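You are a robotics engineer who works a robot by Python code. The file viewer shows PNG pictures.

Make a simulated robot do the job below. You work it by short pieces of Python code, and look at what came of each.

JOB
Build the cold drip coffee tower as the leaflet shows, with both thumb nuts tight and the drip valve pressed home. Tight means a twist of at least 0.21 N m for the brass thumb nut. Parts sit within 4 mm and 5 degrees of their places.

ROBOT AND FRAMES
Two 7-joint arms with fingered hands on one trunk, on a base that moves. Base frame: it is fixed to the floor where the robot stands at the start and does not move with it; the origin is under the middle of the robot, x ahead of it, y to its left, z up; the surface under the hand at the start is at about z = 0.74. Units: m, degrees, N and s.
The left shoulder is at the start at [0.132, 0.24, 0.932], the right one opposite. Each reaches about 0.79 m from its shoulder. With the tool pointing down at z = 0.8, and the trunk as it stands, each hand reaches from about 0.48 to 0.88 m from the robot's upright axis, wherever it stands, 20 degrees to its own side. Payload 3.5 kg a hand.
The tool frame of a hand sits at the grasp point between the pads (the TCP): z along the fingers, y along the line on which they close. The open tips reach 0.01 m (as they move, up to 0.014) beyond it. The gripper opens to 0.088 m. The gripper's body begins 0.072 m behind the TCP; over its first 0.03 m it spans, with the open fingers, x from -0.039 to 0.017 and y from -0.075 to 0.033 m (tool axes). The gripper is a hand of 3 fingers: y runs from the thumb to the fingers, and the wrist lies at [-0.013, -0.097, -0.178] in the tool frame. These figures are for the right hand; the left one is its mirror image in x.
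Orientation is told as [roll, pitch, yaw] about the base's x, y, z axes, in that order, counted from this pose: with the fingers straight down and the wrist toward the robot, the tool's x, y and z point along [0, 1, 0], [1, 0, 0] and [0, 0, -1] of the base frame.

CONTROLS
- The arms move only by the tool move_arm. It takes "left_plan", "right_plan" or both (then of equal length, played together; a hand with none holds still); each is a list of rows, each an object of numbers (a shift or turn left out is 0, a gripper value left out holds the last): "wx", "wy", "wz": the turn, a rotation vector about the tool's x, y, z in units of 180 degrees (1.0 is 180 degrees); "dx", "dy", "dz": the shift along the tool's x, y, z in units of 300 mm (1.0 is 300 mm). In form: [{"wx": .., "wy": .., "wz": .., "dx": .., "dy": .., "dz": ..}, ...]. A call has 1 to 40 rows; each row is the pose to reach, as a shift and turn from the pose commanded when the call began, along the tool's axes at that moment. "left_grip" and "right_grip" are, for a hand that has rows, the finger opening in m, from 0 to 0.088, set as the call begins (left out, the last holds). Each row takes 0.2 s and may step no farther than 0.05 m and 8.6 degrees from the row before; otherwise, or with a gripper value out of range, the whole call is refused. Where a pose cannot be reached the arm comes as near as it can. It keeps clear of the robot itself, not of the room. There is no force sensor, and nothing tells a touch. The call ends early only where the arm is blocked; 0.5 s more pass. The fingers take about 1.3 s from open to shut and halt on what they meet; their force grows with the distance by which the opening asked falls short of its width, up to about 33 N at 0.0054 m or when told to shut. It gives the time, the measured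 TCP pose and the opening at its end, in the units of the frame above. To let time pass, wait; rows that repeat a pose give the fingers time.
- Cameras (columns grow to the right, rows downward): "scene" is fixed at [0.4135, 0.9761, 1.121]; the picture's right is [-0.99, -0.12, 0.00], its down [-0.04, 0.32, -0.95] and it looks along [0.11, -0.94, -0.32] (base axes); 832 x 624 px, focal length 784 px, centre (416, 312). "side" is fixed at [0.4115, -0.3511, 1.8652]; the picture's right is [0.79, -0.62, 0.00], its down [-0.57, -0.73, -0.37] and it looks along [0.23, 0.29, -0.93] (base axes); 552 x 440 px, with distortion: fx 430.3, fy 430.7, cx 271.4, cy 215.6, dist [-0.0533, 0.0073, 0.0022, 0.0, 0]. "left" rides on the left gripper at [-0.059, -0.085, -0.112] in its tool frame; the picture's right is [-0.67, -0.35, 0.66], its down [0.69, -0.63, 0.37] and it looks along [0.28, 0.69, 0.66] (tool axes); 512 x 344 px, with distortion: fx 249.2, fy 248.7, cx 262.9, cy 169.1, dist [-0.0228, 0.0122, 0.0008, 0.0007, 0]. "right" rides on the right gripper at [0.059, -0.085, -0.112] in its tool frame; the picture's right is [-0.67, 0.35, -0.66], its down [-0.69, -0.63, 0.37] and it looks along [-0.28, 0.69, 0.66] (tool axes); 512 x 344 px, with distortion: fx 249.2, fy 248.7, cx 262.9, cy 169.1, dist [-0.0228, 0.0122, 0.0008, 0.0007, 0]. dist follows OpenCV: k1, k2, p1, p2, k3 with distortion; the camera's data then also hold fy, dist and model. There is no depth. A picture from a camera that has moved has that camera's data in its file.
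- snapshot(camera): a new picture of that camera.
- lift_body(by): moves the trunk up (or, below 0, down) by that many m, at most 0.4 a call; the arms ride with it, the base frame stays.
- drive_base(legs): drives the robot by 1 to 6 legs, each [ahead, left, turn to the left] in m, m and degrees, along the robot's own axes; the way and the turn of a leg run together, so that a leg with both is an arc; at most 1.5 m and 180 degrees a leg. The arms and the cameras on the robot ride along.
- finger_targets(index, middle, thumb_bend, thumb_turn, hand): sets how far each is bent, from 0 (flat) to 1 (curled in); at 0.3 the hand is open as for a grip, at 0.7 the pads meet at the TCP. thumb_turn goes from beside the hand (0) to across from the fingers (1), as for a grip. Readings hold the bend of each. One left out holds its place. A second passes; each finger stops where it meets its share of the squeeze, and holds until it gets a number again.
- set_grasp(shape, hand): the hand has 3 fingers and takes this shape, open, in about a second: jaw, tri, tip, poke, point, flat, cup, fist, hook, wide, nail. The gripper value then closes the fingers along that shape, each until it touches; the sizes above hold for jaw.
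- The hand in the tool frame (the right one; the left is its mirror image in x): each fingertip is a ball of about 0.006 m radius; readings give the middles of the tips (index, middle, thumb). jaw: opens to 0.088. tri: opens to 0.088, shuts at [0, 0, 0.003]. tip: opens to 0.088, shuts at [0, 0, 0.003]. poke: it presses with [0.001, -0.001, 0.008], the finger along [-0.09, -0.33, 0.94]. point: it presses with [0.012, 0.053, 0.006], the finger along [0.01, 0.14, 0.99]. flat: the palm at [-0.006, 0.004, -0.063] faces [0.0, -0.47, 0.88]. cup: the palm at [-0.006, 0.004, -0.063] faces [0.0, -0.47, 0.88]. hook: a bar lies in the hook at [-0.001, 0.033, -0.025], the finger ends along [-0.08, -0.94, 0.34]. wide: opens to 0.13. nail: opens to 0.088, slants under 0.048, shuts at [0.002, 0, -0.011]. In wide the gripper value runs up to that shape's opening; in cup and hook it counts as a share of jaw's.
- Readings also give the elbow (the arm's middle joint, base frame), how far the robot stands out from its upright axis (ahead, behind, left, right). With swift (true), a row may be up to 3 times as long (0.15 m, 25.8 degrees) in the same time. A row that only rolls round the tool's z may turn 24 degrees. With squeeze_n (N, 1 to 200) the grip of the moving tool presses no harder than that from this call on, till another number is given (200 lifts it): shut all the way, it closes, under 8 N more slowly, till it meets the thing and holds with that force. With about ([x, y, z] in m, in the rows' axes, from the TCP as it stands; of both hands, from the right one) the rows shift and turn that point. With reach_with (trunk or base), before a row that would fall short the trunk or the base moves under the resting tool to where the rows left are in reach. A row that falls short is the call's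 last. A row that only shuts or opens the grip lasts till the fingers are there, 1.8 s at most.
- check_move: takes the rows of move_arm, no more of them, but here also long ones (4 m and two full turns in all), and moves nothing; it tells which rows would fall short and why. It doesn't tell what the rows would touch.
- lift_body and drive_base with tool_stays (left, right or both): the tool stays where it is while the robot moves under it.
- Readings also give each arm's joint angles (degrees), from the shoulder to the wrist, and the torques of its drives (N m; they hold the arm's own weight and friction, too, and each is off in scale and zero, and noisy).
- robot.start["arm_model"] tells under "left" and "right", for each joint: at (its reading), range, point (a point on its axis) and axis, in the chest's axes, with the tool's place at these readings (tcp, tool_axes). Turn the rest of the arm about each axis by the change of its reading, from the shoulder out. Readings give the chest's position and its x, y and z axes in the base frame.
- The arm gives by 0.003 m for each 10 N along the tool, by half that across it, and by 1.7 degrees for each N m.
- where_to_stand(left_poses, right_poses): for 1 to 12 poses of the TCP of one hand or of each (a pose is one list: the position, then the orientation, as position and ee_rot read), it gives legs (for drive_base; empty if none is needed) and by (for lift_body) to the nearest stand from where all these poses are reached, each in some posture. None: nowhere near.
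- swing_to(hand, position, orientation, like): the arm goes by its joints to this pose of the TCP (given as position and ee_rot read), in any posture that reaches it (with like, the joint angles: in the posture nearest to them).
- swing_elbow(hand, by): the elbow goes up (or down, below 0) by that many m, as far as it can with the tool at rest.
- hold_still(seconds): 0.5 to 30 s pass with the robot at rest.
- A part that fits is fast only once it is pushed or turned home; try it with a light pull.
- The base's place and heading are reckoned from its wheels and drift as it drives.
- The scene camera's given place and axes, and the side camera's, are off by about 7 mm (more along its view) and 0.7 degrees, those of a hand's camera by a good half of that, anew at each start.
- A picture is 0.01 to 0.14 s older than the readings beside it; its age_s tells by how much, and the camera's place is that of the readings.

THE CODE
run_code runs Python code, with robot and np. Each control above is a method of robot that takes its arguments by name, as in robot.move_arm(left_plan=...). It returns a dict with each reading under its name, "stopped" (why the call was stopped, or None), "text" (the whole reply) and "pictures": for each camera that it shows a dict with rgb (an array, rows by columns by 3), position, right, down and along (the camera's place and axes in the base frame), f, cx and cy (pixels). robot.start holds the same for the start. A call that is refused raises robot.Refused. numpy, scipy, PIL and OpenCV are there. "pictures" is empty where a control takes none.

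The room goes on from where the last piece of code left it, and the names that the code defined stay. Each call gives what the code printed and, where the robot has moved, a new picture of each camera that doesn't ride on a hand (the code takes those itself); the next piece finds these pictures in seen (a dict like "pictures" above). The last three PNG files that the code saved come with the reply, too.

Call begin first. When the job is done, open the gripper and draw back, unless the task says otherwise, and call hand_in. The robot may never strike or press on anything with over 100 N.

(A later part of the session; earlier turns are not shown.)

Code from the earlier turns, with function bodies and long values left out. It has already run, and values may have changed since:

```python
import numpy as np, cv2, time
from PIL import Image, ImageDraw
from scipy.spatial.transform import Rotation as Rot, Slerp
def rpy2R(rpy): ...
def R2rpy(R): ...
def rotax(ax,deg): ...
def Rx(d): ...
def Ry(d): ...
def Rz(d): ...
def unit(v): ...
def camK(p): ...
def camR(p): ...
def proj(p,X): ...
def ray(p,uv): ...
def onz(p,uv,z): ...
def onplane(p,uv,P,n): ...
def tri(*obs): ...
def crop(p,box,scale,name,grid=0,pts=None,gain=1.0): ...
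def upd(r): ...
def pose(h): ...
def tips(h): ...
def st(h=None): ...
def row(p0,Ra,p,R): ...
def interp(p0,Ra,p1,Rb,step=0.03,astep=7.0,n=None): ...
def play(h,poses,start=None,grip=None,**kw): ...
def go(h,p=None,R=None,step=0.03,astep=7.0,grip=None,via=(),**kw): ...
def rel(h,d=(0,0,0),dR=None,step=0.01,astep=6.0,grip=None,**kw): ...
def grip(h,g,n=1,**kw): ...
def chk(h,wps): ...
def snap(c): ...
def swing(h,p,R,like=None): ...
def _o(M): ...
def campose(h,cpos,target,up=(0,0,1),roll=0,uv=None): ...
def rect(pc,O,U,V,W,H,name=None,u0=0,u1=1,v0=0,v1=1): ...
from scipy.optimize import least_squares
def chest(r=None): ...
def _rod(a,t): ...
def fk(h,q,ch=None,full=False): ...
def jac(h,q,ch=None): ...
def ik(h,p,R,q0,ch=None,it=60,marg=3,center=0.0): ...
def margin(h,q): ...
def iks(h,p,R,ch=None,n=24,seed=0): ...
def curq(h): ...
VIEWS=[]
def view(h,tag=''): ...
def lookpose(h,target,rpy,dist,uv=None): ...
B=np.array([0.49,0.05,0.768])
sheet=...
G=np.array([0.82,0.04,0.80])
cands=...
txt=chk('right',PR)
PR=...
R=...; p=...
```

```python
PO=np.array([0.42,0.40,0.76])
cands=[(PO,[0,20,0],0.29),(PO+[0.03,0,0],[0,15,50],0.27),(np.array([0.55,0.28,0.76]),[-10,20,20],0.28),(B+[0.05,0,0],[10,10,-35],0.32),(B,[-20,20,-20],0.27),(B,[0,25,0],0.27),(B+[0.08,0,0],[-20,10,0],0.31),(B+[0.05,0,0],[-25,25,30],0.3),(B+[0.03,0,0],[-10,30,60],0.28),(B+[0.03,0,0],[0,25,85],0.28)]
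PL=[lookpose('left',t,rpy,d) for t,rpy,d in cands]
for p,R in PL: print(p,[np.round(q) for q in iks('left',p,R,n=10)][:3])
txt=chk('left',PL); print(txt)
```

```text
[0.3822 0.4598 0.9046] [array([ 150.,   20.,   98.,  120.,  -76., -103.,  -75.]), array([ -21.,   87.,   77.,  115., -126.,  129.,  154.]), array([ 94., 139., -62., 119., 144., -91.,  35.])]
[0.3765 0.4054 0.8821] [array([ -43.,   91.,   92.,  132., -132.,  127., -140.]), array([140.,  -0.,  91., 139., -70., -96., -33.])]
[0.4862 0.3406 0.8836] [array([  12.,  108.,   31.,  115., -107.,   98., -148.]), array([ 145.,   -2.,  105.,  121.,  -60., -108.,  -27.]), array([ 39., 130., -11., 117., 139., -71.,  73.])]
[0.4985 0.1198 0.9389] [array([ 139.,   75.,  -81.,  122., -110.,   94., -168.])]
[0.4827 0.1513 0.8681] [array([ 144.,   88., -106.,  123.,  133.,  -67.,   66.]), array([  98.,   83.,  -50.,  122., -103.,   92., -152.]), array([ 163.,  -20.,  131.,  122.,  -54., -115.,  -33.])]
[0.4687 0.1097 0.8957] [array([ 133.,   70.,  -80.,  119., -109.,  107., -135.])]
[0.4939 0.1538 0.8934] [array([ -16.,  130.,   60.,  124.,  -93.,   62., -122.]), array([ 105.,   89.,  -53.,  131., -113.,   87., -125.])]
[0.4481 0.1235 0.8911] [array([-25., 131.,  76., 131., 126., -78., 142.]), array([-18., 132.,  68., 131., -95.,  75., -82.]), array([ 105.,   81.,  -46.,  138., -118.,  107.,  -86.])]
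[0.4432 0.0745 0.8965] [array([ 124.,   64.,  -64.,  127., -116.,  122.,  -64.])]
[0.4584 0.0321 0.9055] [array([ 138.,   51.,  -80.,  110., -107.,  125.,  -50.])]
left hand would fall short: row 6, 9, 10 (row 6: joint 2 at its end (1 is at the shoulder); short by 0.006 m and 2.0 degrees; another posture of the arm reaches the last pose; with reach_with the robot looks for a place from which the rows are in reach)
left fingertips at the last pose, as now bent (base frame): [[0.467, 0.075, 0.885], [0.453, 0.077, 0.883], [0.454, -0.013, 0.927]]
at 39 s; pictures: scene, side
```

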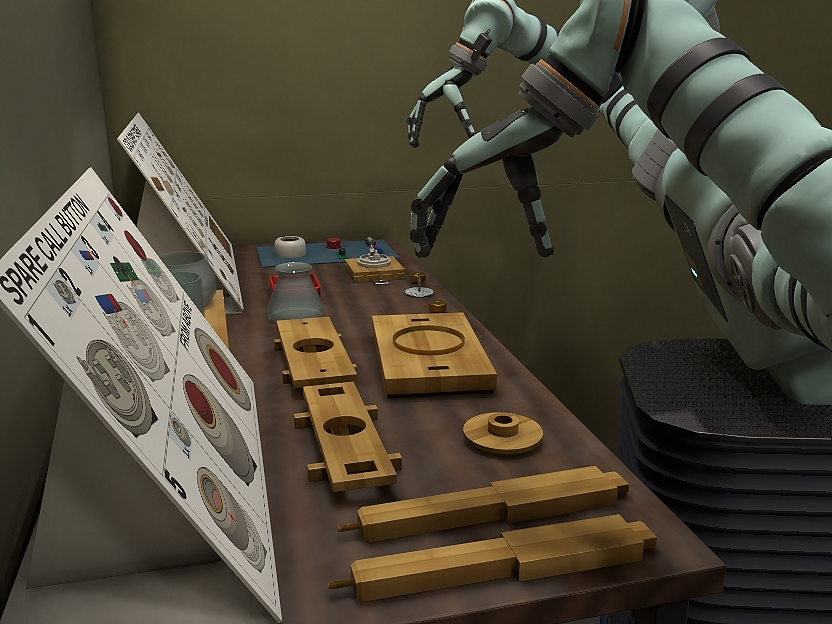

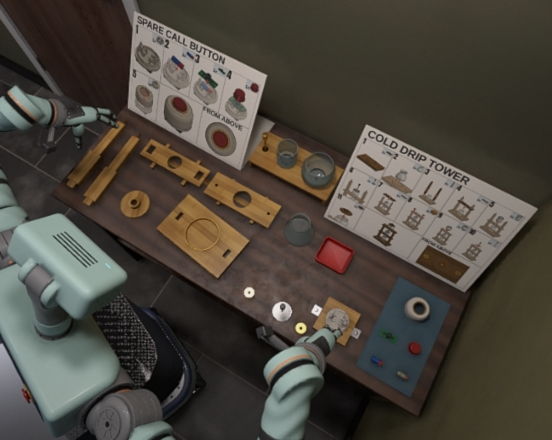

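```python
cands[5]=(B,[-3,17,0],0.28); cands[8]=(B+[0.03,0.03,0],[-20,15,55],0.29); cands[9]=(B+[0.03,0.06,0],[-15,10,80],0.29)
PL=[lookpose('left',t,rpy,d) for t,rpy,d in cands]
print([p[2] for p,R in PL])
txt=chk('left',PL); print(txt)
if 'every row' not in txt:
    import re
    bad=[int(x) for x in re.search(r'row ([\d, ]+)',txt).group(1).replace(' ','').split(',') if x]
    PL=[x for i,x in enumerate(PL) if i+1 not in bad]; txt=chk('left',PL); print(txt)
if 'every row' in txt:
    for p,R in PL:
        go('left',p,R); v=view('left','cal')
    st('left')
    sheet(VIEWS[-len(PL):],'a.png')
```

```text
[np.float64(0.9046094234083031), np.float64(0.8820785634139978), np.float64(0.8835995405927307), np.float64(0.9388744658156496), np.float64(0.8681242715138575), np.float64(0.8978295259176058), np.float64(0.8934195702477303), np.float64(0.8911330086264515), np.float64(0.8818489815065649), np.float64(0.8844824667088482)]
left hand would fall short: row 9, 10 (row 9: joint 2, 7 at its end (1 is at the shoulder); short by 0.017 m and 8.0 degrees; another posture of the arm reaches the last pose; with reach_with the robot looks for a place from which the rows are in reach)
left fingertips at the last pose, as now bent (base frame): [[0.434, 0.107, 0.877], [0.421, 0.11, 0.872], [0.412, 0.012, 0.894]]
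every row is in reach
left fingertips at the last pose, as now bent (base frame): [[0.489, 0.141, 0.873], [0.481, 0.151, 0.866], [0.408, 0.1, 0.913]]
  off by [-0.6997  2.009   2.6906] mm 0.2 deg
  off by [-2.7213 -3.6063  3.6255] mm 0.6 deg
  off by [ 2.0257  3.5412 -1.6243] mm 0.3 deg
left p [0.447, 0.1248, 0.8908] rpy [-24.4, 24.9, 30.4] gap 0.0879 jaw bend [0.3, 0.3, 0.3, 0.97] 
   q [-14.0, 132.6, 65.6, 131.3, 128.4, -75.1, 140.3] tq [5.73, 2.59, 4.36, -3.13, -0.27, 0.14, -0.03] elb [0.2619, 0.4471, 1.1113]
   t 52.5 base [-0.0024, -0.0062, -0.2] chest [0.1002, -0.0022, 0.9476]
at 52 s; pictures: scene, side, a.png
```

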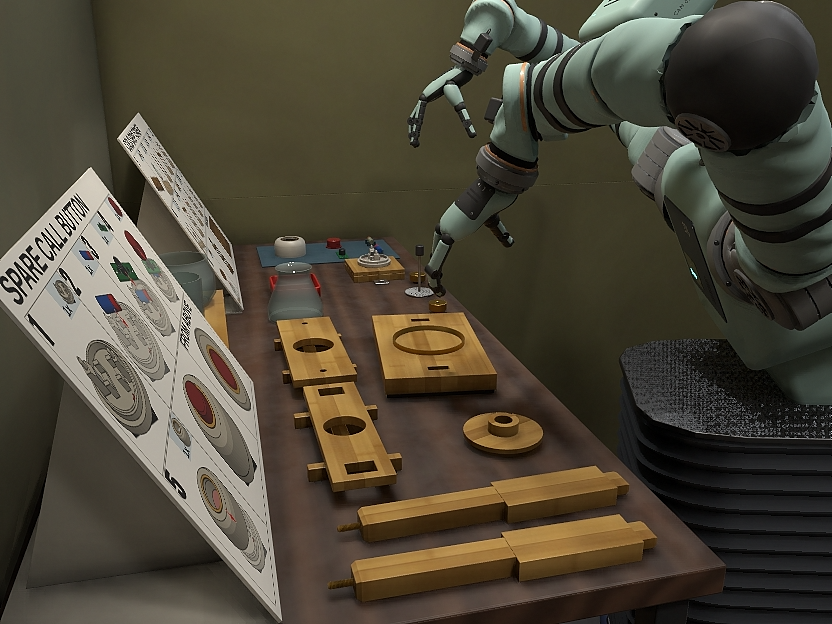

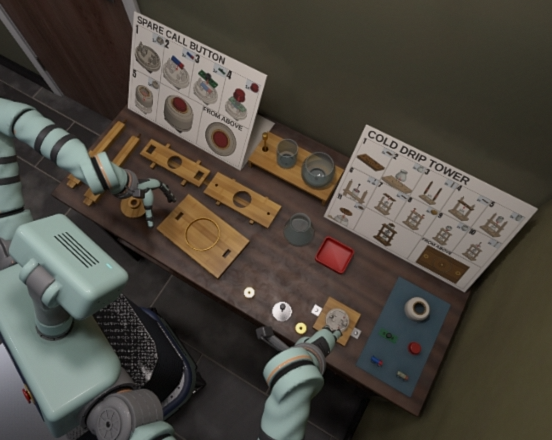

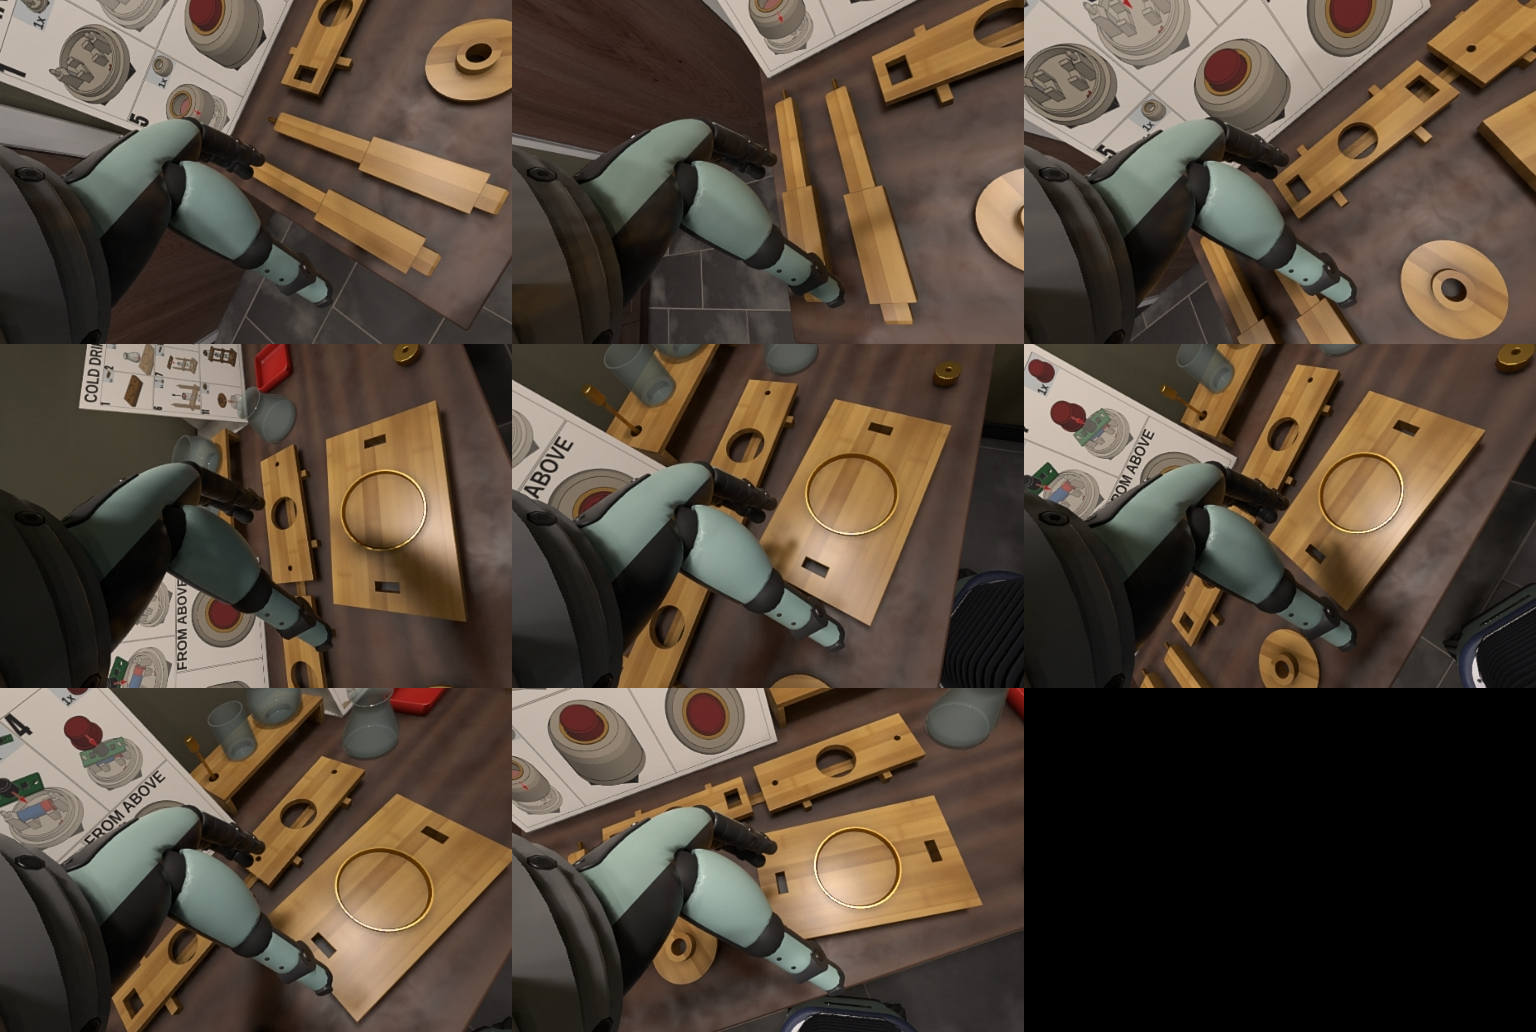

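```python
import pickle
SC0=dict(seen['scene']); SD0=dict(robot.start['pictures']['side'])
print([(i,v['h'],v['tag']) for i,v in enumerate(VIEWS)])
def ortho(v,z,x0,x1,y0,y1,res=0.0004,name=None,g=0.02):
    H=int((x1-x0)/res); W=int((y1-y0)/res)
    out=rect(v,np.array([x1,y1,z]),np.array([0,y0-y1,0]),np.array([x0-x1,0,0]),W,H)
    im=Image.fromarray(out); d=ImageDraw.Draw(im)
    for x in np.arange(np.ceil(x0/g)*g,x1,g):
        Y=(x1-x)/res; d.text((2,Y-5),f'{x:.2f}',fill=(0,255,255))
        for y in np.arange(np.ceil(y0/g)*g,y1,g):
            X=(y1-y)/res; d.ellipse([X-1,Y-1,X+1,Y+1],fill=(0,255,255))
    for y in np.arange(np.ceil(y0/g)*g,y1,g): d.text(((y1-y)/res-10,2),f'{y:.2f}',fill=(0,255,255))
    if name: im.save(name)
    return im
ortho(VIEWS[8],0.766,0.40,0.72,-0.10,0.24,0.00035,'a.png')
a=ortho(VIEWS[19],0.760,0.46,0.68,0.15,0.42,0.00035); b=ortho(VIEWS[17],0.762,0.27,0.56,0.33,0.55,0.00035)
sheet([a,b],'b.png')
```

```text
[(0, 'right', ''), (1, 'right', ''), (2, 'right', ''), (3, 'right', ''), (4, 'right', 'cal'), (5, 'right', 'cal'), (6, 'right', 'cal'), (7, 'right', 'cal'), (8, 'right', 'cal'), (9, 'right', 'cal'), (10, 'right', 'cal'), (11, 'right', 'parts'), (12, 'right', 'parts'), (13, 'right', 'parts'), (14, 'right', 'parts'), (15, 'right', 'parts'), (16, 'right', 'parts'), (17, 'left', 'cal'), (18, 'left', 'cal'), (19, 'left', 'cal'), (20, 'left', 'cal'), (21, 'left', 'cal'), (22, 'left', 'cal'), (23, 'left', 'cal'), (24, 'left', 'cal')]
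at 52 s; pictures: a.png, b.png
```

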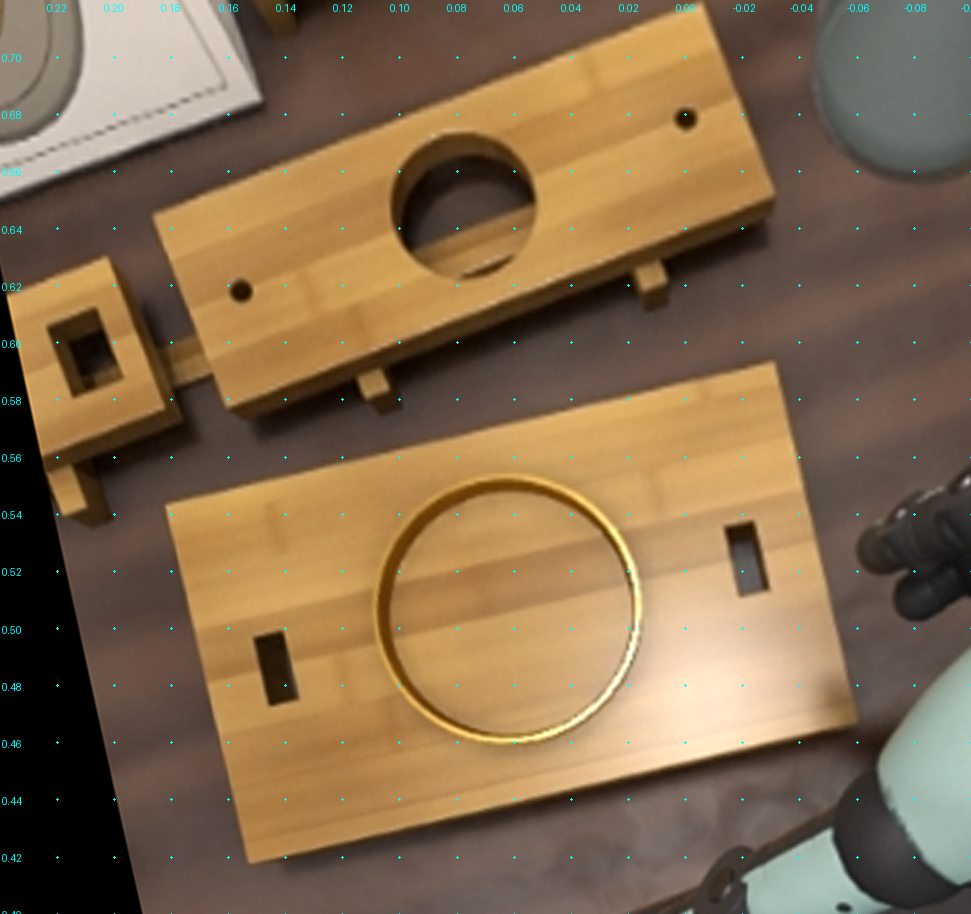

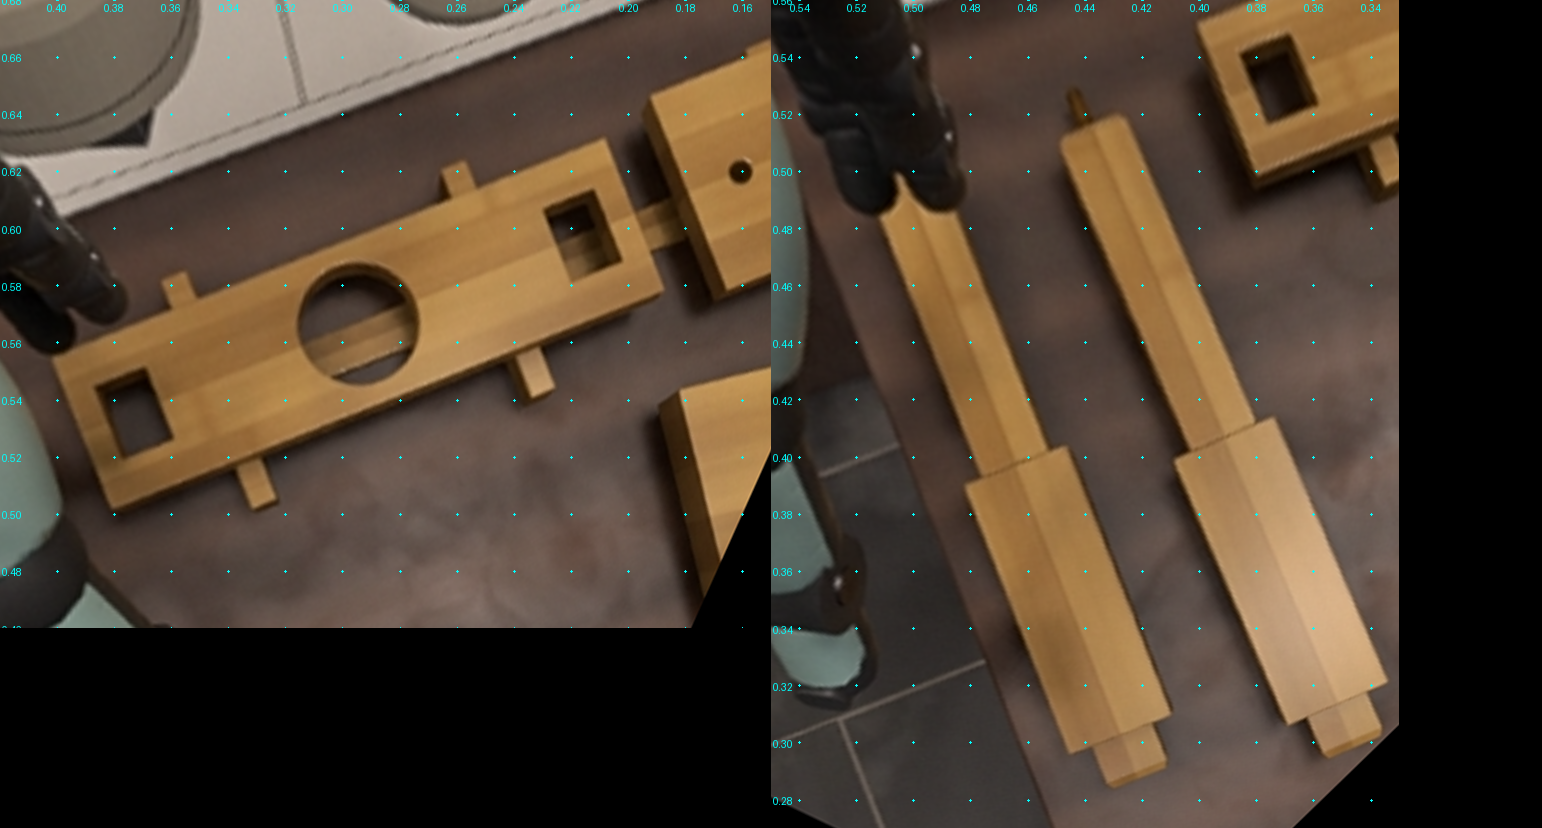

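```python
lib4 = r'''
from scipy.ndimage import map_coordinates, gaussian_filter
# primitives in local coords: each gives X,T,N1,N2,kind   kind 0: box edge (silhouette or crease), 1: visible if N1 faces the camera
def seg(a,b,n1,n2=None,n=8,w=1.0,m=0.12):
    a=np.array(a,float);b=np.array(b,float); t=np.linspace(m,1-m,n)[:,None]
    return dict(X=a+(b-a)*t,T=np.tile(unit(b-a),(n,1)),N1=np.tile(n1,(n,1)).astype(float),N2=np.tile(n2 if n2 is not None else n1,(n,1)).astype(float),k=np.full(n,0 if n2 is not None else 1),w=np.full(n,w))
def circ(c,r,n=24,w=1.0,wall=0,nz=1,both=False):
    a=np.arange(n)*2*np.pi/n; rad=np.c_[np.cos(a),np.sin(a),0*a]
    return dict(X=np.array(c)+r*rad,T=np.c_[-np.sin(a),np.cos(a),0*a],N1=np.tile([0,0,nz],(n,1)).astype(float),N2=wall*rad if wall else np.tile([0,0,nz],(n,1)).astype(float),k=np.full(n,2 if both else (0 if wall else 1)),w=np.full(n,w))
def box(x0,x1,y0,y1,z0,z1,n=(6,10,2),skip=(),w=1.0):
    out=[]; lo=[x0,y0,z0]; hi=[x1,y1,z1]
    for ax in range(3):
        i,j=[k for k in range(3) if k!=ax]
        for si in (0,1):
            for sj in (0,1):
                a=np.zeros(3);b=np.zeros(3); a[ax]=lo[ax]; b[ax]=hi[ax]
                a[i]=b[i]=(lo,hi)[si][i]; a[j]=b[j]=(lo,hi)[sj][j]
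                f=['xyz'[i]+'-+'[si],'xyz'[j]+'-+'[sj]]
                if n[ax]==0 or any(s in f for s in skip): continue
                out.append(seg(a,b,np.eye(3)[i]*(2*si-1),np.eye(3)[j]*(2*sj-1),n[ax],w))
    return out
def rhole(cx,cy,a,b,z,n=(4,2),w=1.0):
    u=[0,0,1]
    return [seg([cx-a/2,cy+s*b/2,z],[cx+a/2,cy+s*b/2,z],u,None,n[0],w,0.2) for s in(-1,1)]+[seg([cx+s*a/2,cy-b/2,z],[cx+s*a/2,cy+b/2,z],u,None,n[1],w,0.35) for s in(-1,1)]
def cat(L): return {k:np.concatenate([d[k] for d in L]) for k in L[0]}
def place(d,p,R):
    o=dict(d); o['X']=d['X']@R.T+p
    for k in('T','N1','N2'): o[k]=d[k]@R.T
    return o
def fproj(cam,X):
    pos,C,K,d=cam; Xc=(X-pos)@C; z=np.maximum(Xc[:,2],1e-3); x=Xc[:,0]/z; y=Xc[:,1]/z; r2=np.minimum(x*x+y*y,4)
    f=1+d[0]*r2+d[1]*r2*r2
    return np.c_[K[0,0]*(x*f+2*d[2]*x*y+d[3]*(r2+2*x*x))+K[0,2],K[1,1]*(y*f+d[2]*(r2+2*y*y)+2*d[3]*x*y)+K[1,2]]
def mkcam(v,corr=None,noise=None):
    if '_C' not in v: v['_C']=camR(v); v['_K']=camK(v)
    C=v['_C']; pos=np.array(v['position'],float)
    for c in (corr,noise):
        if c is not None:
            pos=pos+C@c[:3]; C=C@Rot.from_rotvec(c[3:6]).as_matrix()
    return (pos,C)+v['_K']
def fixed(v,corr):
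    pos,C,_,_=mkcam(v,corr); o={k:x for k,x in v.items() if not k.startswith('_')}
    o.update(position=pos,right=C[:,0],down=C[:,1],along=C[:,2]); return o
def visible(d,pos,crease=0.4):
    u=pos-d['X']; u/=np.linalg.norm(u,axis=1,keepdims=True)
    a=(d['N1']*u).sum(1); b=(d['N2']*u).sum(1)
    sil=((a>0.1)&(b<0.0))|((b>0.1)&(a<0.0))
    cr=(a>0.3)&(b>0.3)
    w=np.where(d['k']==1,(a>0.15)*1.0,np.where(d['k']==2,1.0,sil*1.0+cr*crease))
    return w*d['w']
def measure(v,cam,d,rng,mask=None,thr=6.0,crease=0.4):
    w=visible(d,cam[0],crease); uv=fproj(cam,d['X']); t=fproj(cam,d['X']+d['T']*1e-3)-uv
    t/=np.maximum(1e-9,np.linalg.norm(t,axis=1,keepdims=True)); n=np.c_[-t[:,1],t[:,0]]
    H,W=v['rgb'].shape[:2]
    ok=(w>0)&(uv[:,0]>4)&(uv[:,0]<W-5)&(uv[:,1]>4)&(uv[:,1]<H-5)&(((d['X']-cam[0])@cam[1][:,2])>0.03)
    if mask is not None:
        ok&=~mask[np.clip(uv[:,1].round().astype(int),0,H-1),np.clip(uv[:,0].round().astype(int),0,W-1)]
    idx=np.nonzero(ok)[0]
    if len(idx)==0: return idx,np.zeros((0,2)),np.zeros((0,2)),np.zeros(0)
    if '_f' not in v: v['_f']=[gaussian_filter(v['rgb'][...,c].astype(float),0.5) for c in range(3)]
    s=np.arange(-rng-0.75,rng+0.76,0.125); ts=np.array([-1.2,0,1.2])
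    P=uv[idx,None,None,:]+s[None,:,None,None]*n[idx,None,None,:]+ts[None,None,:,None]*t[idx,None,None,:]
    prof=np.stack([map_coordinates(f,[P[...,1],P[...,0]],order=1,mode='nearest').mean(2) for f in v['_f']],-1)
    g=np.linalg.norm(prof[:,8:]-prof[:,:-8],axis=2)/np.sqrt(3); ss=s[4:-4]
    from scipy.ndimage import gaussian_filter1d
    g=gaussian_filter1d(g,2,axis=1,mode='nearest')
    pk=np.zeros_like(g,bool); pk[:,1:-1]=(g[:,1:-1]>=g[:,:-2])&(g[:,1:-1]>g[:,2:])
    sc=np.where(pk,g*np.exp(-0.5*(ss/(0.8*rng))**2),0); j=sc.argmax(1); gm=g[np.arange(len(j)),j]
    good=(sc.max(1)>0)&(gm>thr)
    m=uv[idx]+ss[j][:,None]*n[idx]
    ww=w[idx]*np.minimum(1,gm/(2.5*thr))
    return idx[good],m[good],n[idx][good],ww[good]
def efit(P,free,model,views,camf,sched=(5,3,2,1.5),prior=None,masks=None,thr=6.0,sig=0.35,verbose=True,extra=None,crease=0.4,step=None):
    # P: dict of arrays; free: {name: sigma array (0=fixed)}; model(P,view,campos)->curve dict; camf(P,i,view)->cam
    P={k:np.array(x,float) for k,x in P.items()}; P0=prior or {k:x.copy() for k,x in P.items()}
    keys=[(k,i,s) for k,sg in free.items() for i,s in enumerate(np.broadcast_to(sg,P[k].shape)) if s>0]
    sigs=np.array([s for _,_,s in keys]); x0=np.array([P0[k][i] for k,i,_ in keys])
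    def one(P,i,M,d=None):
        cam=camf(P,i,views[i]); d=d if d is not None else model(P,views[i],cam[0]); idx,m,n,w=M[i]
        return ((fproj(cam,d['X'][idx])-m)*n).sum(1)
    static=getattr(model,'static',False)
    def allr(P,M,only=None):
        d=model(P,None,None) if static else None
        return [one(P,i,M,d) if (only is None or i==only) else None for i in range(len(views))]
    for rng in sched:
        M=[]
        for i,v in enumerate(views):
            cam=camf(P,i,v); M.append(measure(v,cam,model(P,v,cam[0]),rng,masks[i] if masks else None,thr,crease))
        off=np.cumsum([0]+[len(m[0]) for m in M]); w0=np.concatenate([m[3] for m in M])
        r=np.concatenate(allr(P,M)); J=np.zeros((len(r),len(keys)))
        for c,(k,i,s) in enumerate(keys):
            e=1e-5; P[k][i]+=e
            if k.startswith('n#'):
                vi=int(k[2:]); J[off[vi]:off[vi+1],c]=(allr(P,M,vi)[vi]-r[off[vi]:off[vi+1]])/e
            else: J[:,c]=(np.concatenate(allr(P,M))-r)/e
            P[k][i]-=e
        x=np.array([P[k][i] for k,i,_ in keys]); dx=np.zeros(len(x)); cs=max(sig,rng*0.25)
        for it in range(12):
            rr=r+J@dx; w=w0/(1+(rr/cs)**2)/sig**2*0.25
            A=J.T@(J*w[:,None])+np.diag(1/sigs**2); dx=np.linalg.solve(A,-J.T@(w*r)-(x-x0)/sigs**2)
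        for (k,i,_),dd in zip(keys,dx): P[k][i]+=dd
        rr=r+J@dx
    cov=np.sqrt(np.diag(np.linalg.inv(A))); sd={k:np.zeros_like(P[k]) for k in free}
    for (k,i,_),c in zip(keys,cov): sd[k][i]=c
    if verbose: print('n',len(r),'med|r|',np.round(np.median(np.abs(rr)),3),'inl',np.round((np.abs(rr)<0.6).mean(),2))
    return P,sd,M
def overlay(v,cam,d,M=None,box=None,scale=3,name=None,gain=1.0,allpts=False):
    w=visible(d,cam[0]); uv=fproj(cam,d['X'] if allpts else d['X'][w>0])
    if box is None:
        H,W=v['rgb'].shape[:2]; box=(max(0,uv[:,0].min()-15),max(0,uv[:,1].min()-15),min(W,uv[:,0].max()+15),min(H,uv[:,1].max()+15))
    return crop(v,box,scale,name,pts=uv,gain=gain)
def zpose(a): return np.array(a[:3]),Rz(np.degrees(a[3]))
def m_base(g):
    L,W,H,sy,sa,sb,ro,ri,rh=g
    return cat(box(-W/2,W/2,-L/2,L/2,-H,0,(10,16,0),skip=('z-',))+rhole(0,sy,sa,sb,0)+rhole(0,-sy,sa,sb,0)+[circ([0,0,rh],ro,24,0.3,wall=1),circ([0,0,rh],ri,24,0.3,wall=-1)])
def m_top(g):
    L,W,H,sy,rs,rc=g
    return cat(box(-W/2,W/2,-L/2,L/2,-H,0,(6,16,0))+[circ([0,0,0],rc,24),circ([0,sy,0],rs,8),circ([0,-sy,0],rs,8)])
def m_mid(g):
    L,W,H,sy,sa,sb,rc=g
    return cat(box(-W/2,W/2,-L/2,L/2,-H,0,(6,16,0))+[circ([0,0,0],rc,24)]+rhole(0,sy,sa,sb,0,(4,3))+rhole(0,-sy,sa,sb,0,(4,3)))
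def m_post(g):
    w1,t1,l1,w2,t2,l2,w0,t0,l0=g
    return cat(box(-w1/2,w1/2,-t1/2,t1/2,0,l1,(4,2,12))+box(-w2/2,w2/2,-t2/2,t2/2,l1,l2,(4,2,14),skip=('z-',))+box(-w0/2,w0/2,-t0/2,t0/2,-l0,0,(4,0,3),skip=('z+',)))
def lying(a):
    return np.array(a[:3]),Rz(np.degrees(a[3]))@np.array([[0,0,1],[1,0,0],[0,1,0.]])
'''
open('lib4.py','w').write(lib4); exec(lib4)
def handmask(h):
    poly=np.array([(530,300),(670,235),(720,225),(840,250),(1024,340),(1024,688),(890,688),(750,480),(640,545),(450,625),(400,625),(395,570),(520,475),(555,430),(640,345),(560,370)])/2
    if h=='left': poly=np.array([(540,305),(470,260),(390,230),(340,230),(200,280),(100,335),(0,280),(0,688),(225,688),(335,445),(500,550),(640,625),(675,600),(660,550),(610,500),(540,455),(470,370),(515,365)])/2
    m=np.zeros((344,512),np.uint8); cv2.fillPoly(m,[poly.round().astype(np.int32)],1); return cv2.dilate(m,np.ones((7,7)))>0
HM={h:handmask(h) for h in['left','right']}
P=dict(base=[0.506,0.061,0.766,np.radians(13)],gb=[0.22,0.13,0.022,0.085,0.026,0.0105,0.047,0.044,0.007],
 top=[0.648,0.077,0.762,np.radians(21)],gt=[0.21,0.073,0.012,0.085,0.004,0.026],
 mid=[0.566,0.294,0.760,np.radians(21.5)],gm=[0.21,0.058,0.01,0.085,0.027,0.019,0.0215],
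 pA=[0.314,0.351,0.752,np.radians(22.8)],pB=[0.303,0.427,0.752,np.radians(21)],gp=[0.038,0.018,0.10,0.025,0.018,0.218,0.025,0.010,0.017],
 c_left=np.zeros(6),c_right=np.zeros(6),c_scene=np.zeros(6),c_side=np.zeros(6))
SC0['h']='scene'; SD0['h']='side'
vs=VIEWS[4:15]+VIEWS[17:25]
def model(P,v,c):
    return cat([place(m_base(P['gb']),*zpose(P['base'])),place(m_top(P['gt']),*zpose(P['top'])),place(m_mid(P['gm']),*zpose(P['mid'])),place(m_post(P['gp']),*lying(P['pA'])),place(m_post(P['gp']),*lying(P['pB']))])
model.static=True
for i in range(len(vs)): P[f'n#{i}']=np.zeros(6)
camf=lambda P,i,v: mkcam(v,P['c_'+v['h']],P.get(f'n#{i}'))
pz=[0.01,0.01,0.01,0.05]
free=dict(base=pz,top=pz,mid=pz,pA=pz,pB=pz,gb=0.002,gt=0.002,gm=0.002,gp=0.002,c_left=[0.004]*3+[0.008]*3,c_right=[0.004]*3+[0.008]*3)
for i in range(len(vs)): free[f'n#{i}']=[0.0005]*3+[0.002]*3
t0=time.time()
P1,sd1,M=efit(P,free,model,vs,camf,sched=(7,5,4,3,2,1.5,1.5),masks=[HM[v['h']] for v in vs])
print(time.time()-t0)
for k in P1:
    if k in sd1: print(k,np.round(P1[k]*1000,2),np.round(sd1[k]*1000,2) if not k.startswith('n#') else '')
d=model(P1,None,None)
sheet([overlay(vs[i],camf(P1,i,vs[i]),d,box=(0,0,512,344),scale=1.6) for i in (3,7,11,13)],'a.png',2)
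```

```text
n 3215 med|r| 0.121 inl 0.98
15.150640487670898
base [501.97  63.01 766.99 235.69] [0.36 0.34 0.81 1.39]
gb [219.51 129.39  22.    84.77  25.04  11.06  44.08  44.17   6.42] [0.34 0.22 2.   0.14 0.16 0.11 0.15 0.14 0.36]
top [648.04  82.1  762.52 374.16] [0.43 0.38 0.85 1.52]
gt [209.52  73.61   0.16  84.84   3.71  25.97] [0.34 0.17 0.18 0.16 0.07 0.06]
mid [563.95 296.01 762.63 374.47] [0.45 0.47 0.86 1.98]
gm [209.62  57.67   0.2   84.98  27.42  19.47  21.47] [0.39 0.23 0.25 0.17 0.27 0.18 0.1 ]
pA [312.74 353.4  757.49 406.85] [0.6  0.59 0.99 2.14]
pB [300.8  431.84 757.45 372.82] [0.7  0.74 1.15 2.86]
gp [ 36.14  17.21 100.91  24.84   2.9  223.95  21.11   8.75  14.95] [0.42 1.65 0.48 0.3  0.64 0.7  0.62 1.89 0.34]
c_left [-4.12  1.69 -3.36 -2.45  3.34  1.68] [0.53 0.52 0.73 1.4  1.43 1.34]
c_right [-0.09  1.45 -1.4  -4.19 -3.94 -4.83] [0.5  0.49 0.72 1.44 1.23 1.35]
n#0 [-0.03  0.18 -0.13 -0.26 -0.6  -1.12] 
n#1 [ 0.28  0.21  0.08 -1.36  0.71  0.18] 
n#2 [ 0.1  -0.49 -0.79  2.55 -1.11  0.81] 
n#3 [-0.13  0.02  0.48 -0.77  1.18  1.41] 
n#4 [-0.22 -0.19 -0.12  1.49 -1.43 -1.47] 
n#5 [ 0.45 -0.25  0.18  1.04  2.27  0.7 ] 
n#6 [-0.45  0.08  0.03 -0.57 -1.77  0.09] 
n#7 [-0.33  0.53  0.34 -1.75 -0.97 -1.07] 
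n#8 [ 0.14 -0.24 -0.11  0.65  0.34  0.2 ] 
n#9 [-0.11  0.12 -0.23 -0.79 -0.78  0.12] 
n#10 [ 0.29  0.07  0.25 -0.48  1.91 -0.15] 
n#11 [ 0.06 -0.07  0.61 -1.26 -0.17 -0.49] 
n#12 [-0.19  0.24 -0.03 -0.74  0.01  1.59] 
n#13 [ 0.47 -0.16 -0.26  0.31  1.44  1.63] 
n#14 [-0.15  0.01  0.08  0.87 -0.34 -0.12] 
n#15 [ 0.3  -0.13  0.13 -0.18  0.74 -1.36] 
n#16 [-0.05  0.22  0.29  0.08  0.    0.28] 
n#17 [ 0.15 -0.15 -0.45 -0.16  0.5  -0.41] 
n#18 [-0.67  0.08 -0.43  0.93 -1.97 -1.03]
at 52 s; pictures: a.png
```

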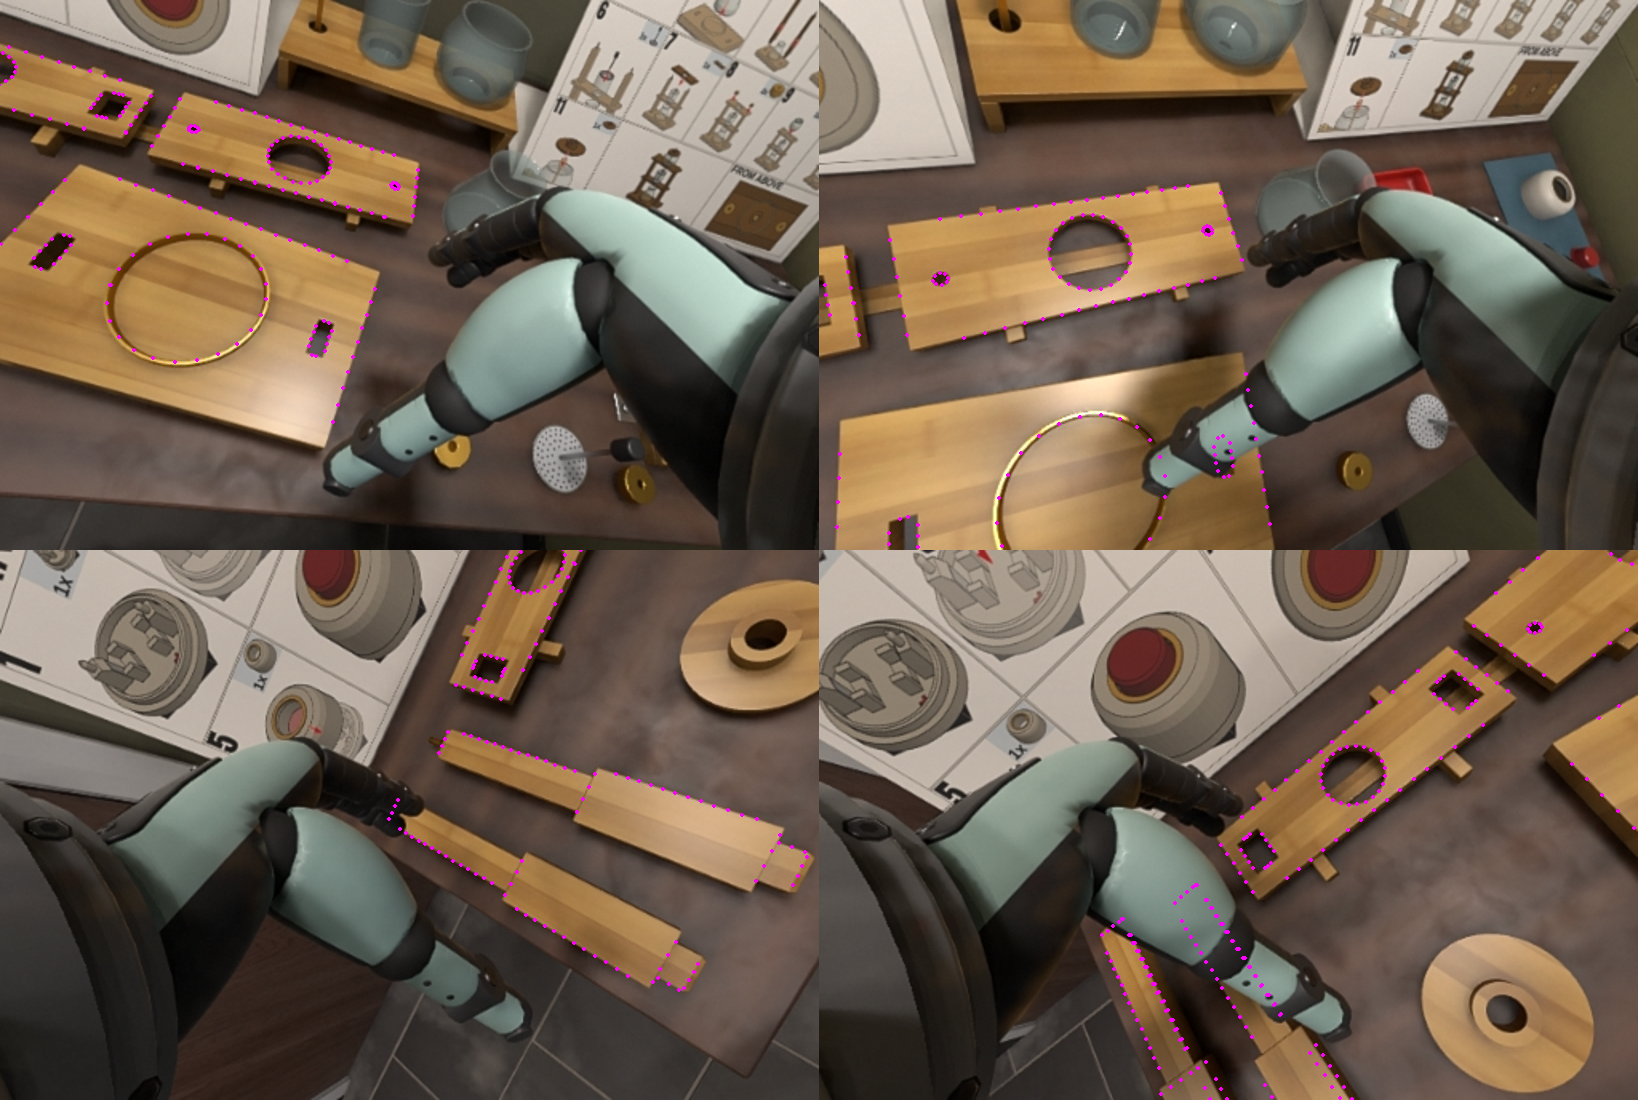

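```python
crop(SC0,(310,450,670,615),4.5,'a.png',grid=20,gain=1.3)
crop(SC0,(250,230,560,500),4.5,'b.png',grid=20,gain=1.3);
```

```text
at 52 s; pictures: a.png, b.png
```

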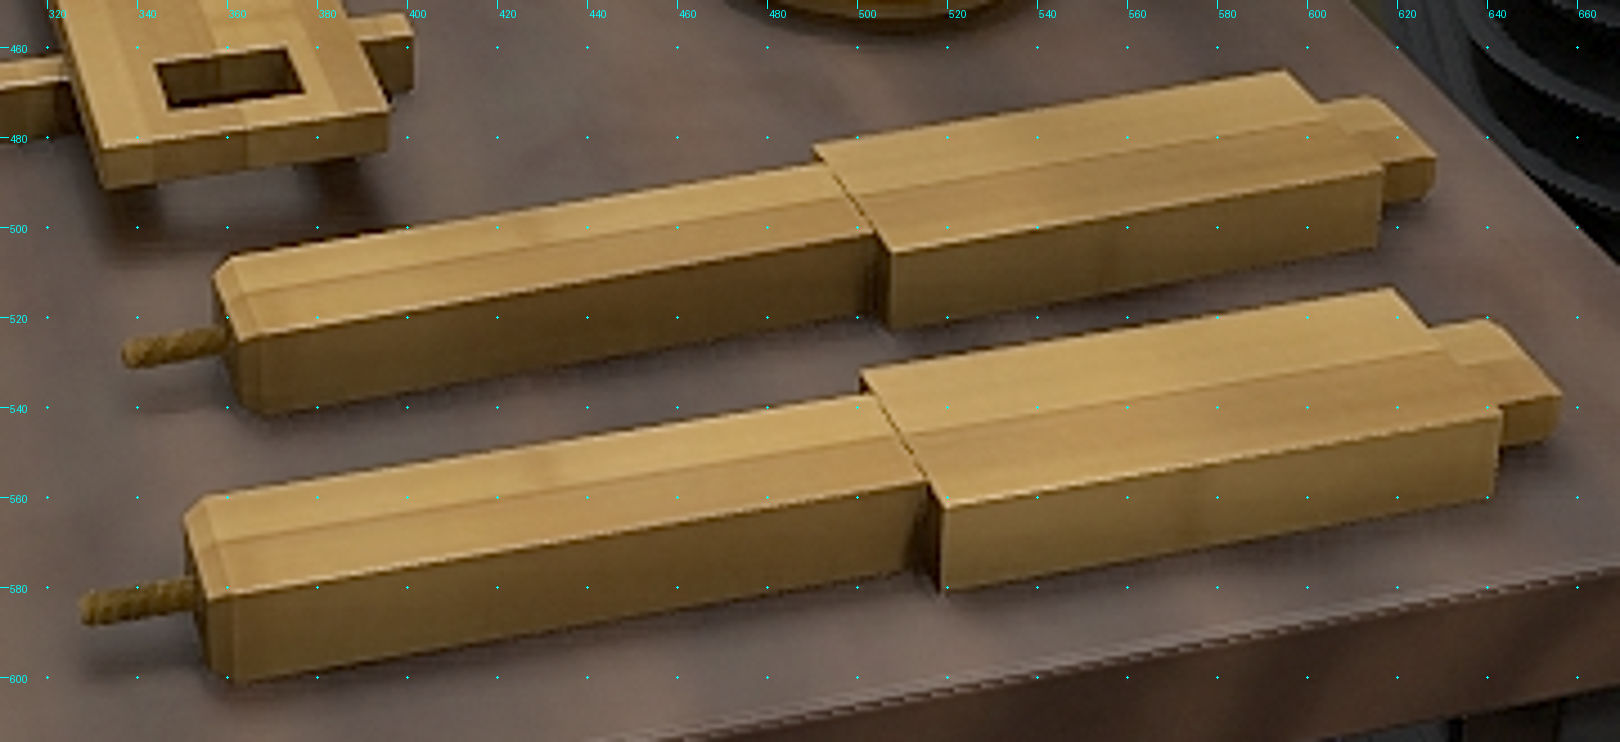

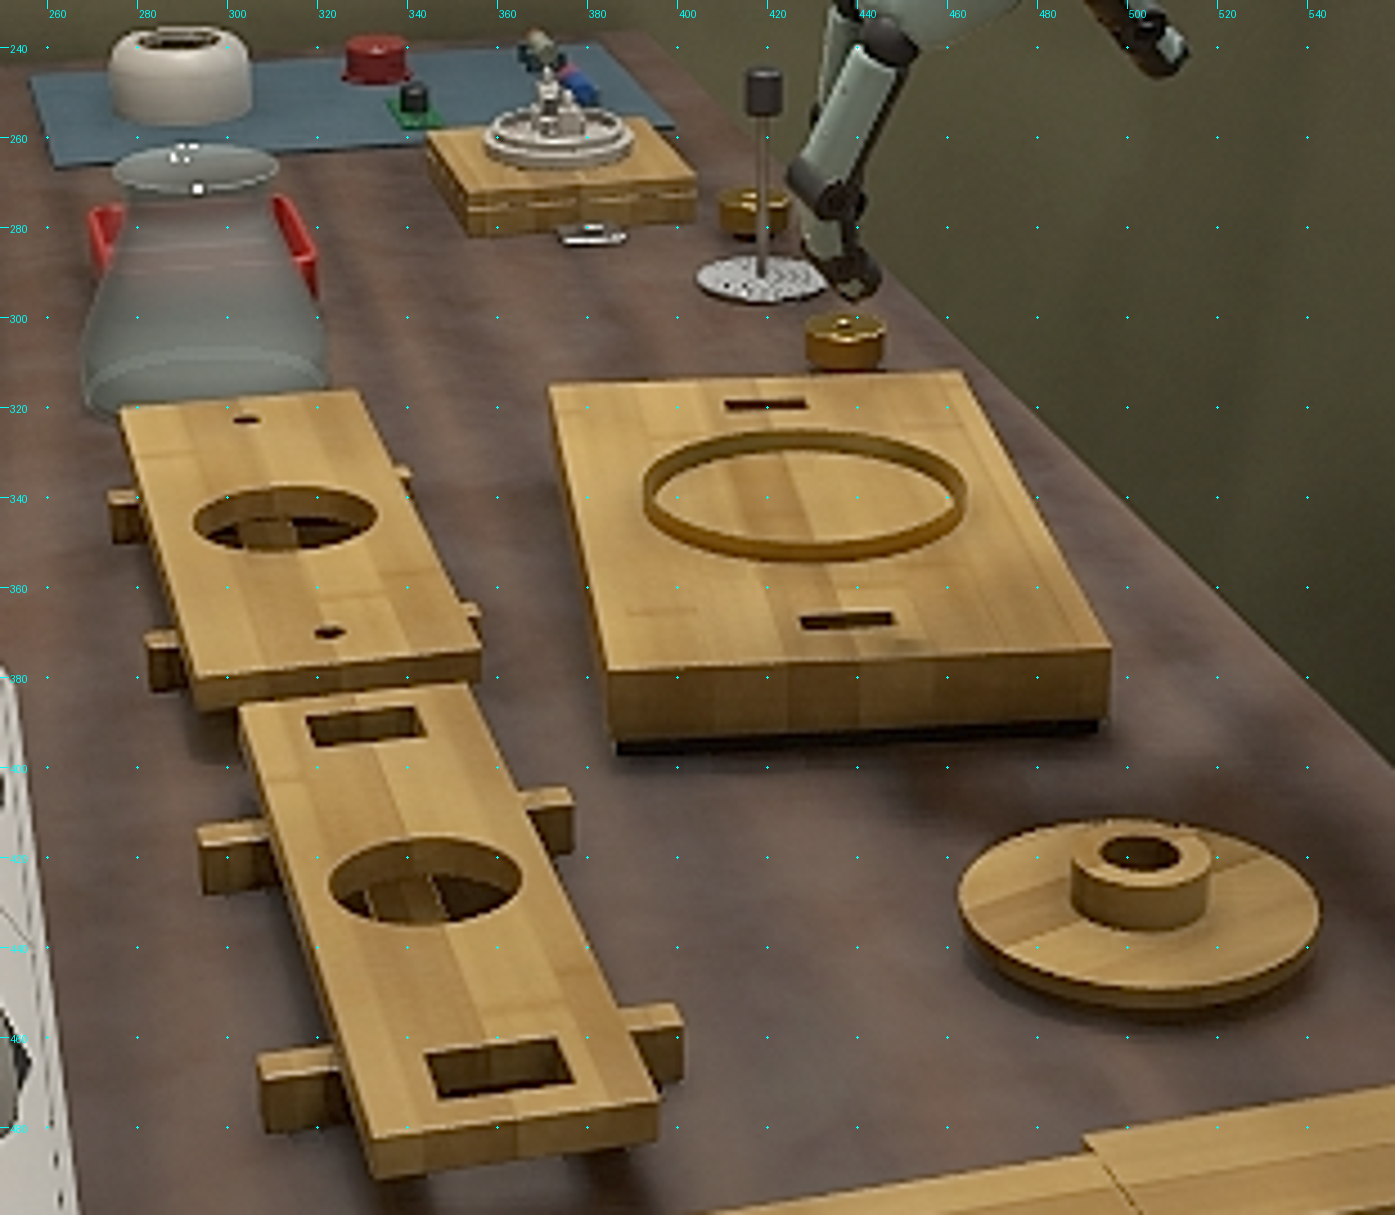

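```python
def m_post(g):
    w1,t1,l1,w2,t2,l2,w0,t0,l0=g; t2=t1
    L=box(-w1/2,w1/2,-t1/2,t1/2,0,l1,(4,2,12))+box(-w2/2,w2/2,-t2/2,t2/2,l1,l2-0.004,(0,0,14))+box(-w0/2,w0/2,-t0/2,t0/2,-l0+0.003,0,(0,0,3))
    c=0.0025
    L+=box(-w2/2+c,w2/2-c,-t2/2+c,t2/2-c,l2-0.004,l2,(3,2,0),skip=('z-',),w=0.5)
    c=0.002
    L+=box(-w0/2+c,w0/2-c,-t0/2+c,t0/2-c,-l0,0,(3,0,0),skip=('z+',),w=0.5)
    return cat(L)
def m_base(g):
    L,W,H,sy,sa,sb,ro,ri,rh=g
    return cat(box(-W/2,W/2,-L/2,L/2,-H,0,(10,16,0),skip=('z-',))+rhole(0,sy,sa,sb,0)+rhole(0,-sy,sa,sb,0))
P2={k:x.copy() for k,x in P1.items()}
P2['gt'][2]=0.010;P2['gm'][2]=0.010;P2['gp']=np.array([0.038,0.018,0.10,0.026,0.018,0.222,0.024,0.010,0.017]); P2['pA'][2]=P2['pB'][2]=0.751
# coarse scene alignment from corners
pb,Rb=zpose(P1['base']); pm,Rm=zpose(P1['mid']); pt,Rt=zpose(P1['top'])
X=[pb+Rb@[.065,-.11,0],pb+Rb@[-.065,-.11,0],pb+Rb@[-.065,.11,0],pb+Rb@[.065,.11,0],pm+Rm@[.029,.105,0],pm+Rm@[-.029,.105,0],pt+Rt@[.037,-.105,0]]
U=np.array([(371.3,315.2),(463.2,312),(496.3,373.2),(384.5,378.5),(331.5,482.5),(395.7,474),(276,319.8)])
f=lambda c: np.r_[(fproj(mkcam(SC0,c),np.array(X))-U).ravel()/0.5,c[:3]/0.007,c[3:]/0.012]
s=least_squares(f,np.zeros(6),x_scale=0.01); print(s.x*1000,np.round(f(s.x),1)); P2['c_scene']=s.x
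SD1=dict(robot.start['pictures']['side']); SD1['h']='side'
vs2=vs+[SC0]
free2=dict(free); free2['c_scene']=[0.01]*3+[0.012]*3; free2['gt']=[.002,.002,0,.002,.002,.002]; free2['gm']=[.002,.002,0,.002,.002,.002,.002]; free2['gp']=[.002,0.0005,.002,.002,0,.003,.002,0.0005,.002]; free2['gb']=[.002,.002,0,.002,.002,.002,0,0,0]
pr={k:x.copy() for k,x in P2.items()}
for k in pr:
    if k.startswith('n#') or k.startswith('c_'): pr[k]*=0
P2,sd2,M=efit(P2,free2,model,vs2,camf,sched=(3,2,1.5,1.2,1.2),masks=[HM.get(v['h']) for v in vs2],prior=pr)
for k in P2:
    if k in sd2 and not k.startswith('n#'): print(k,np.round(P2[k]*1000,2),np.round(sd2[k]*1000,2))
d=model(P2,None,None)
overlay(SC0,camf(P2,len(vs),SC0),d,box=(260,300,670,615),scale=3.8,name='a.png')
overlay(SD1,mkcam(SD1),d,box=(50,110,300,290),scale=5,name='b.png');
```

```text
[ -0.3358  -0.4595 -18.0101  -1.5235   5.5901  -4.7424] [ 0.4 -0.5 -0.1 -0.2  0.9  0.5 -0.2 -0.5 -0.4 -0.   0.1  0.  -0.6  0.7 -0.  -0.1 -2.6 -0.1  0.5 -0.4]
n 3181 med|r| 0.076 inl 0.99
base [501.91  63.   767.2  235.82] [0.36 0.34 0.82 1.37]
gb [219.52 129.39  22.    84.78  25.03  11.04  44.08  44.17   6.42] [0.33 0.21 0.   0.13 0.16 0.11 0.   0.   0.  ]
top [647.85  82.1  763.05 374.06] [0.43 0.39 0.84 1.53]
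gt [209.33  73.41  10.    84.78   3.7   25.94] [0.33 0.15 0.   0.15 0.07 0.06]
mid [563.82 295.8  763.16 374.63] [0.44 0.46 0.85 1.78]
gm [209.29  57.48  10.    84.89  27.5   19.42  21.46] [0.37 0.18 0.   0.16 0.23 0.18 0.09]
pA [310.98 353.06 748.61 403.93] [0.58 0.58 0.88 1.95]
pB [299.9  431.8  748.64 370.45] [0.66 0.68 0.89 2.14]
gp [ 39.82  17.33 104.4   25.93  18.   228.73  23.64   9.77  15.74] [0.19 0.17 0.33 0.18 0.   0.55 0.43 0.4  0.33]
c_left [-3.9   1.97 -3.63 -1.37  2.67  1.49] [0.53 0.52 0.73 1.33 1.36 1.33]
c_right [-0.07  1.56 -1.61 -3.71 -3.92 -4.91] [0.51 0.5  0.72 1.45 1.27 1.34]
c_scene [ -1.75  -1.13 -17.93  -1.76   6.97  -3.86] [1.39 1.19 1.51 0.94 1.43 1.22]
at 52 s; pictures: a.png, b.png
```

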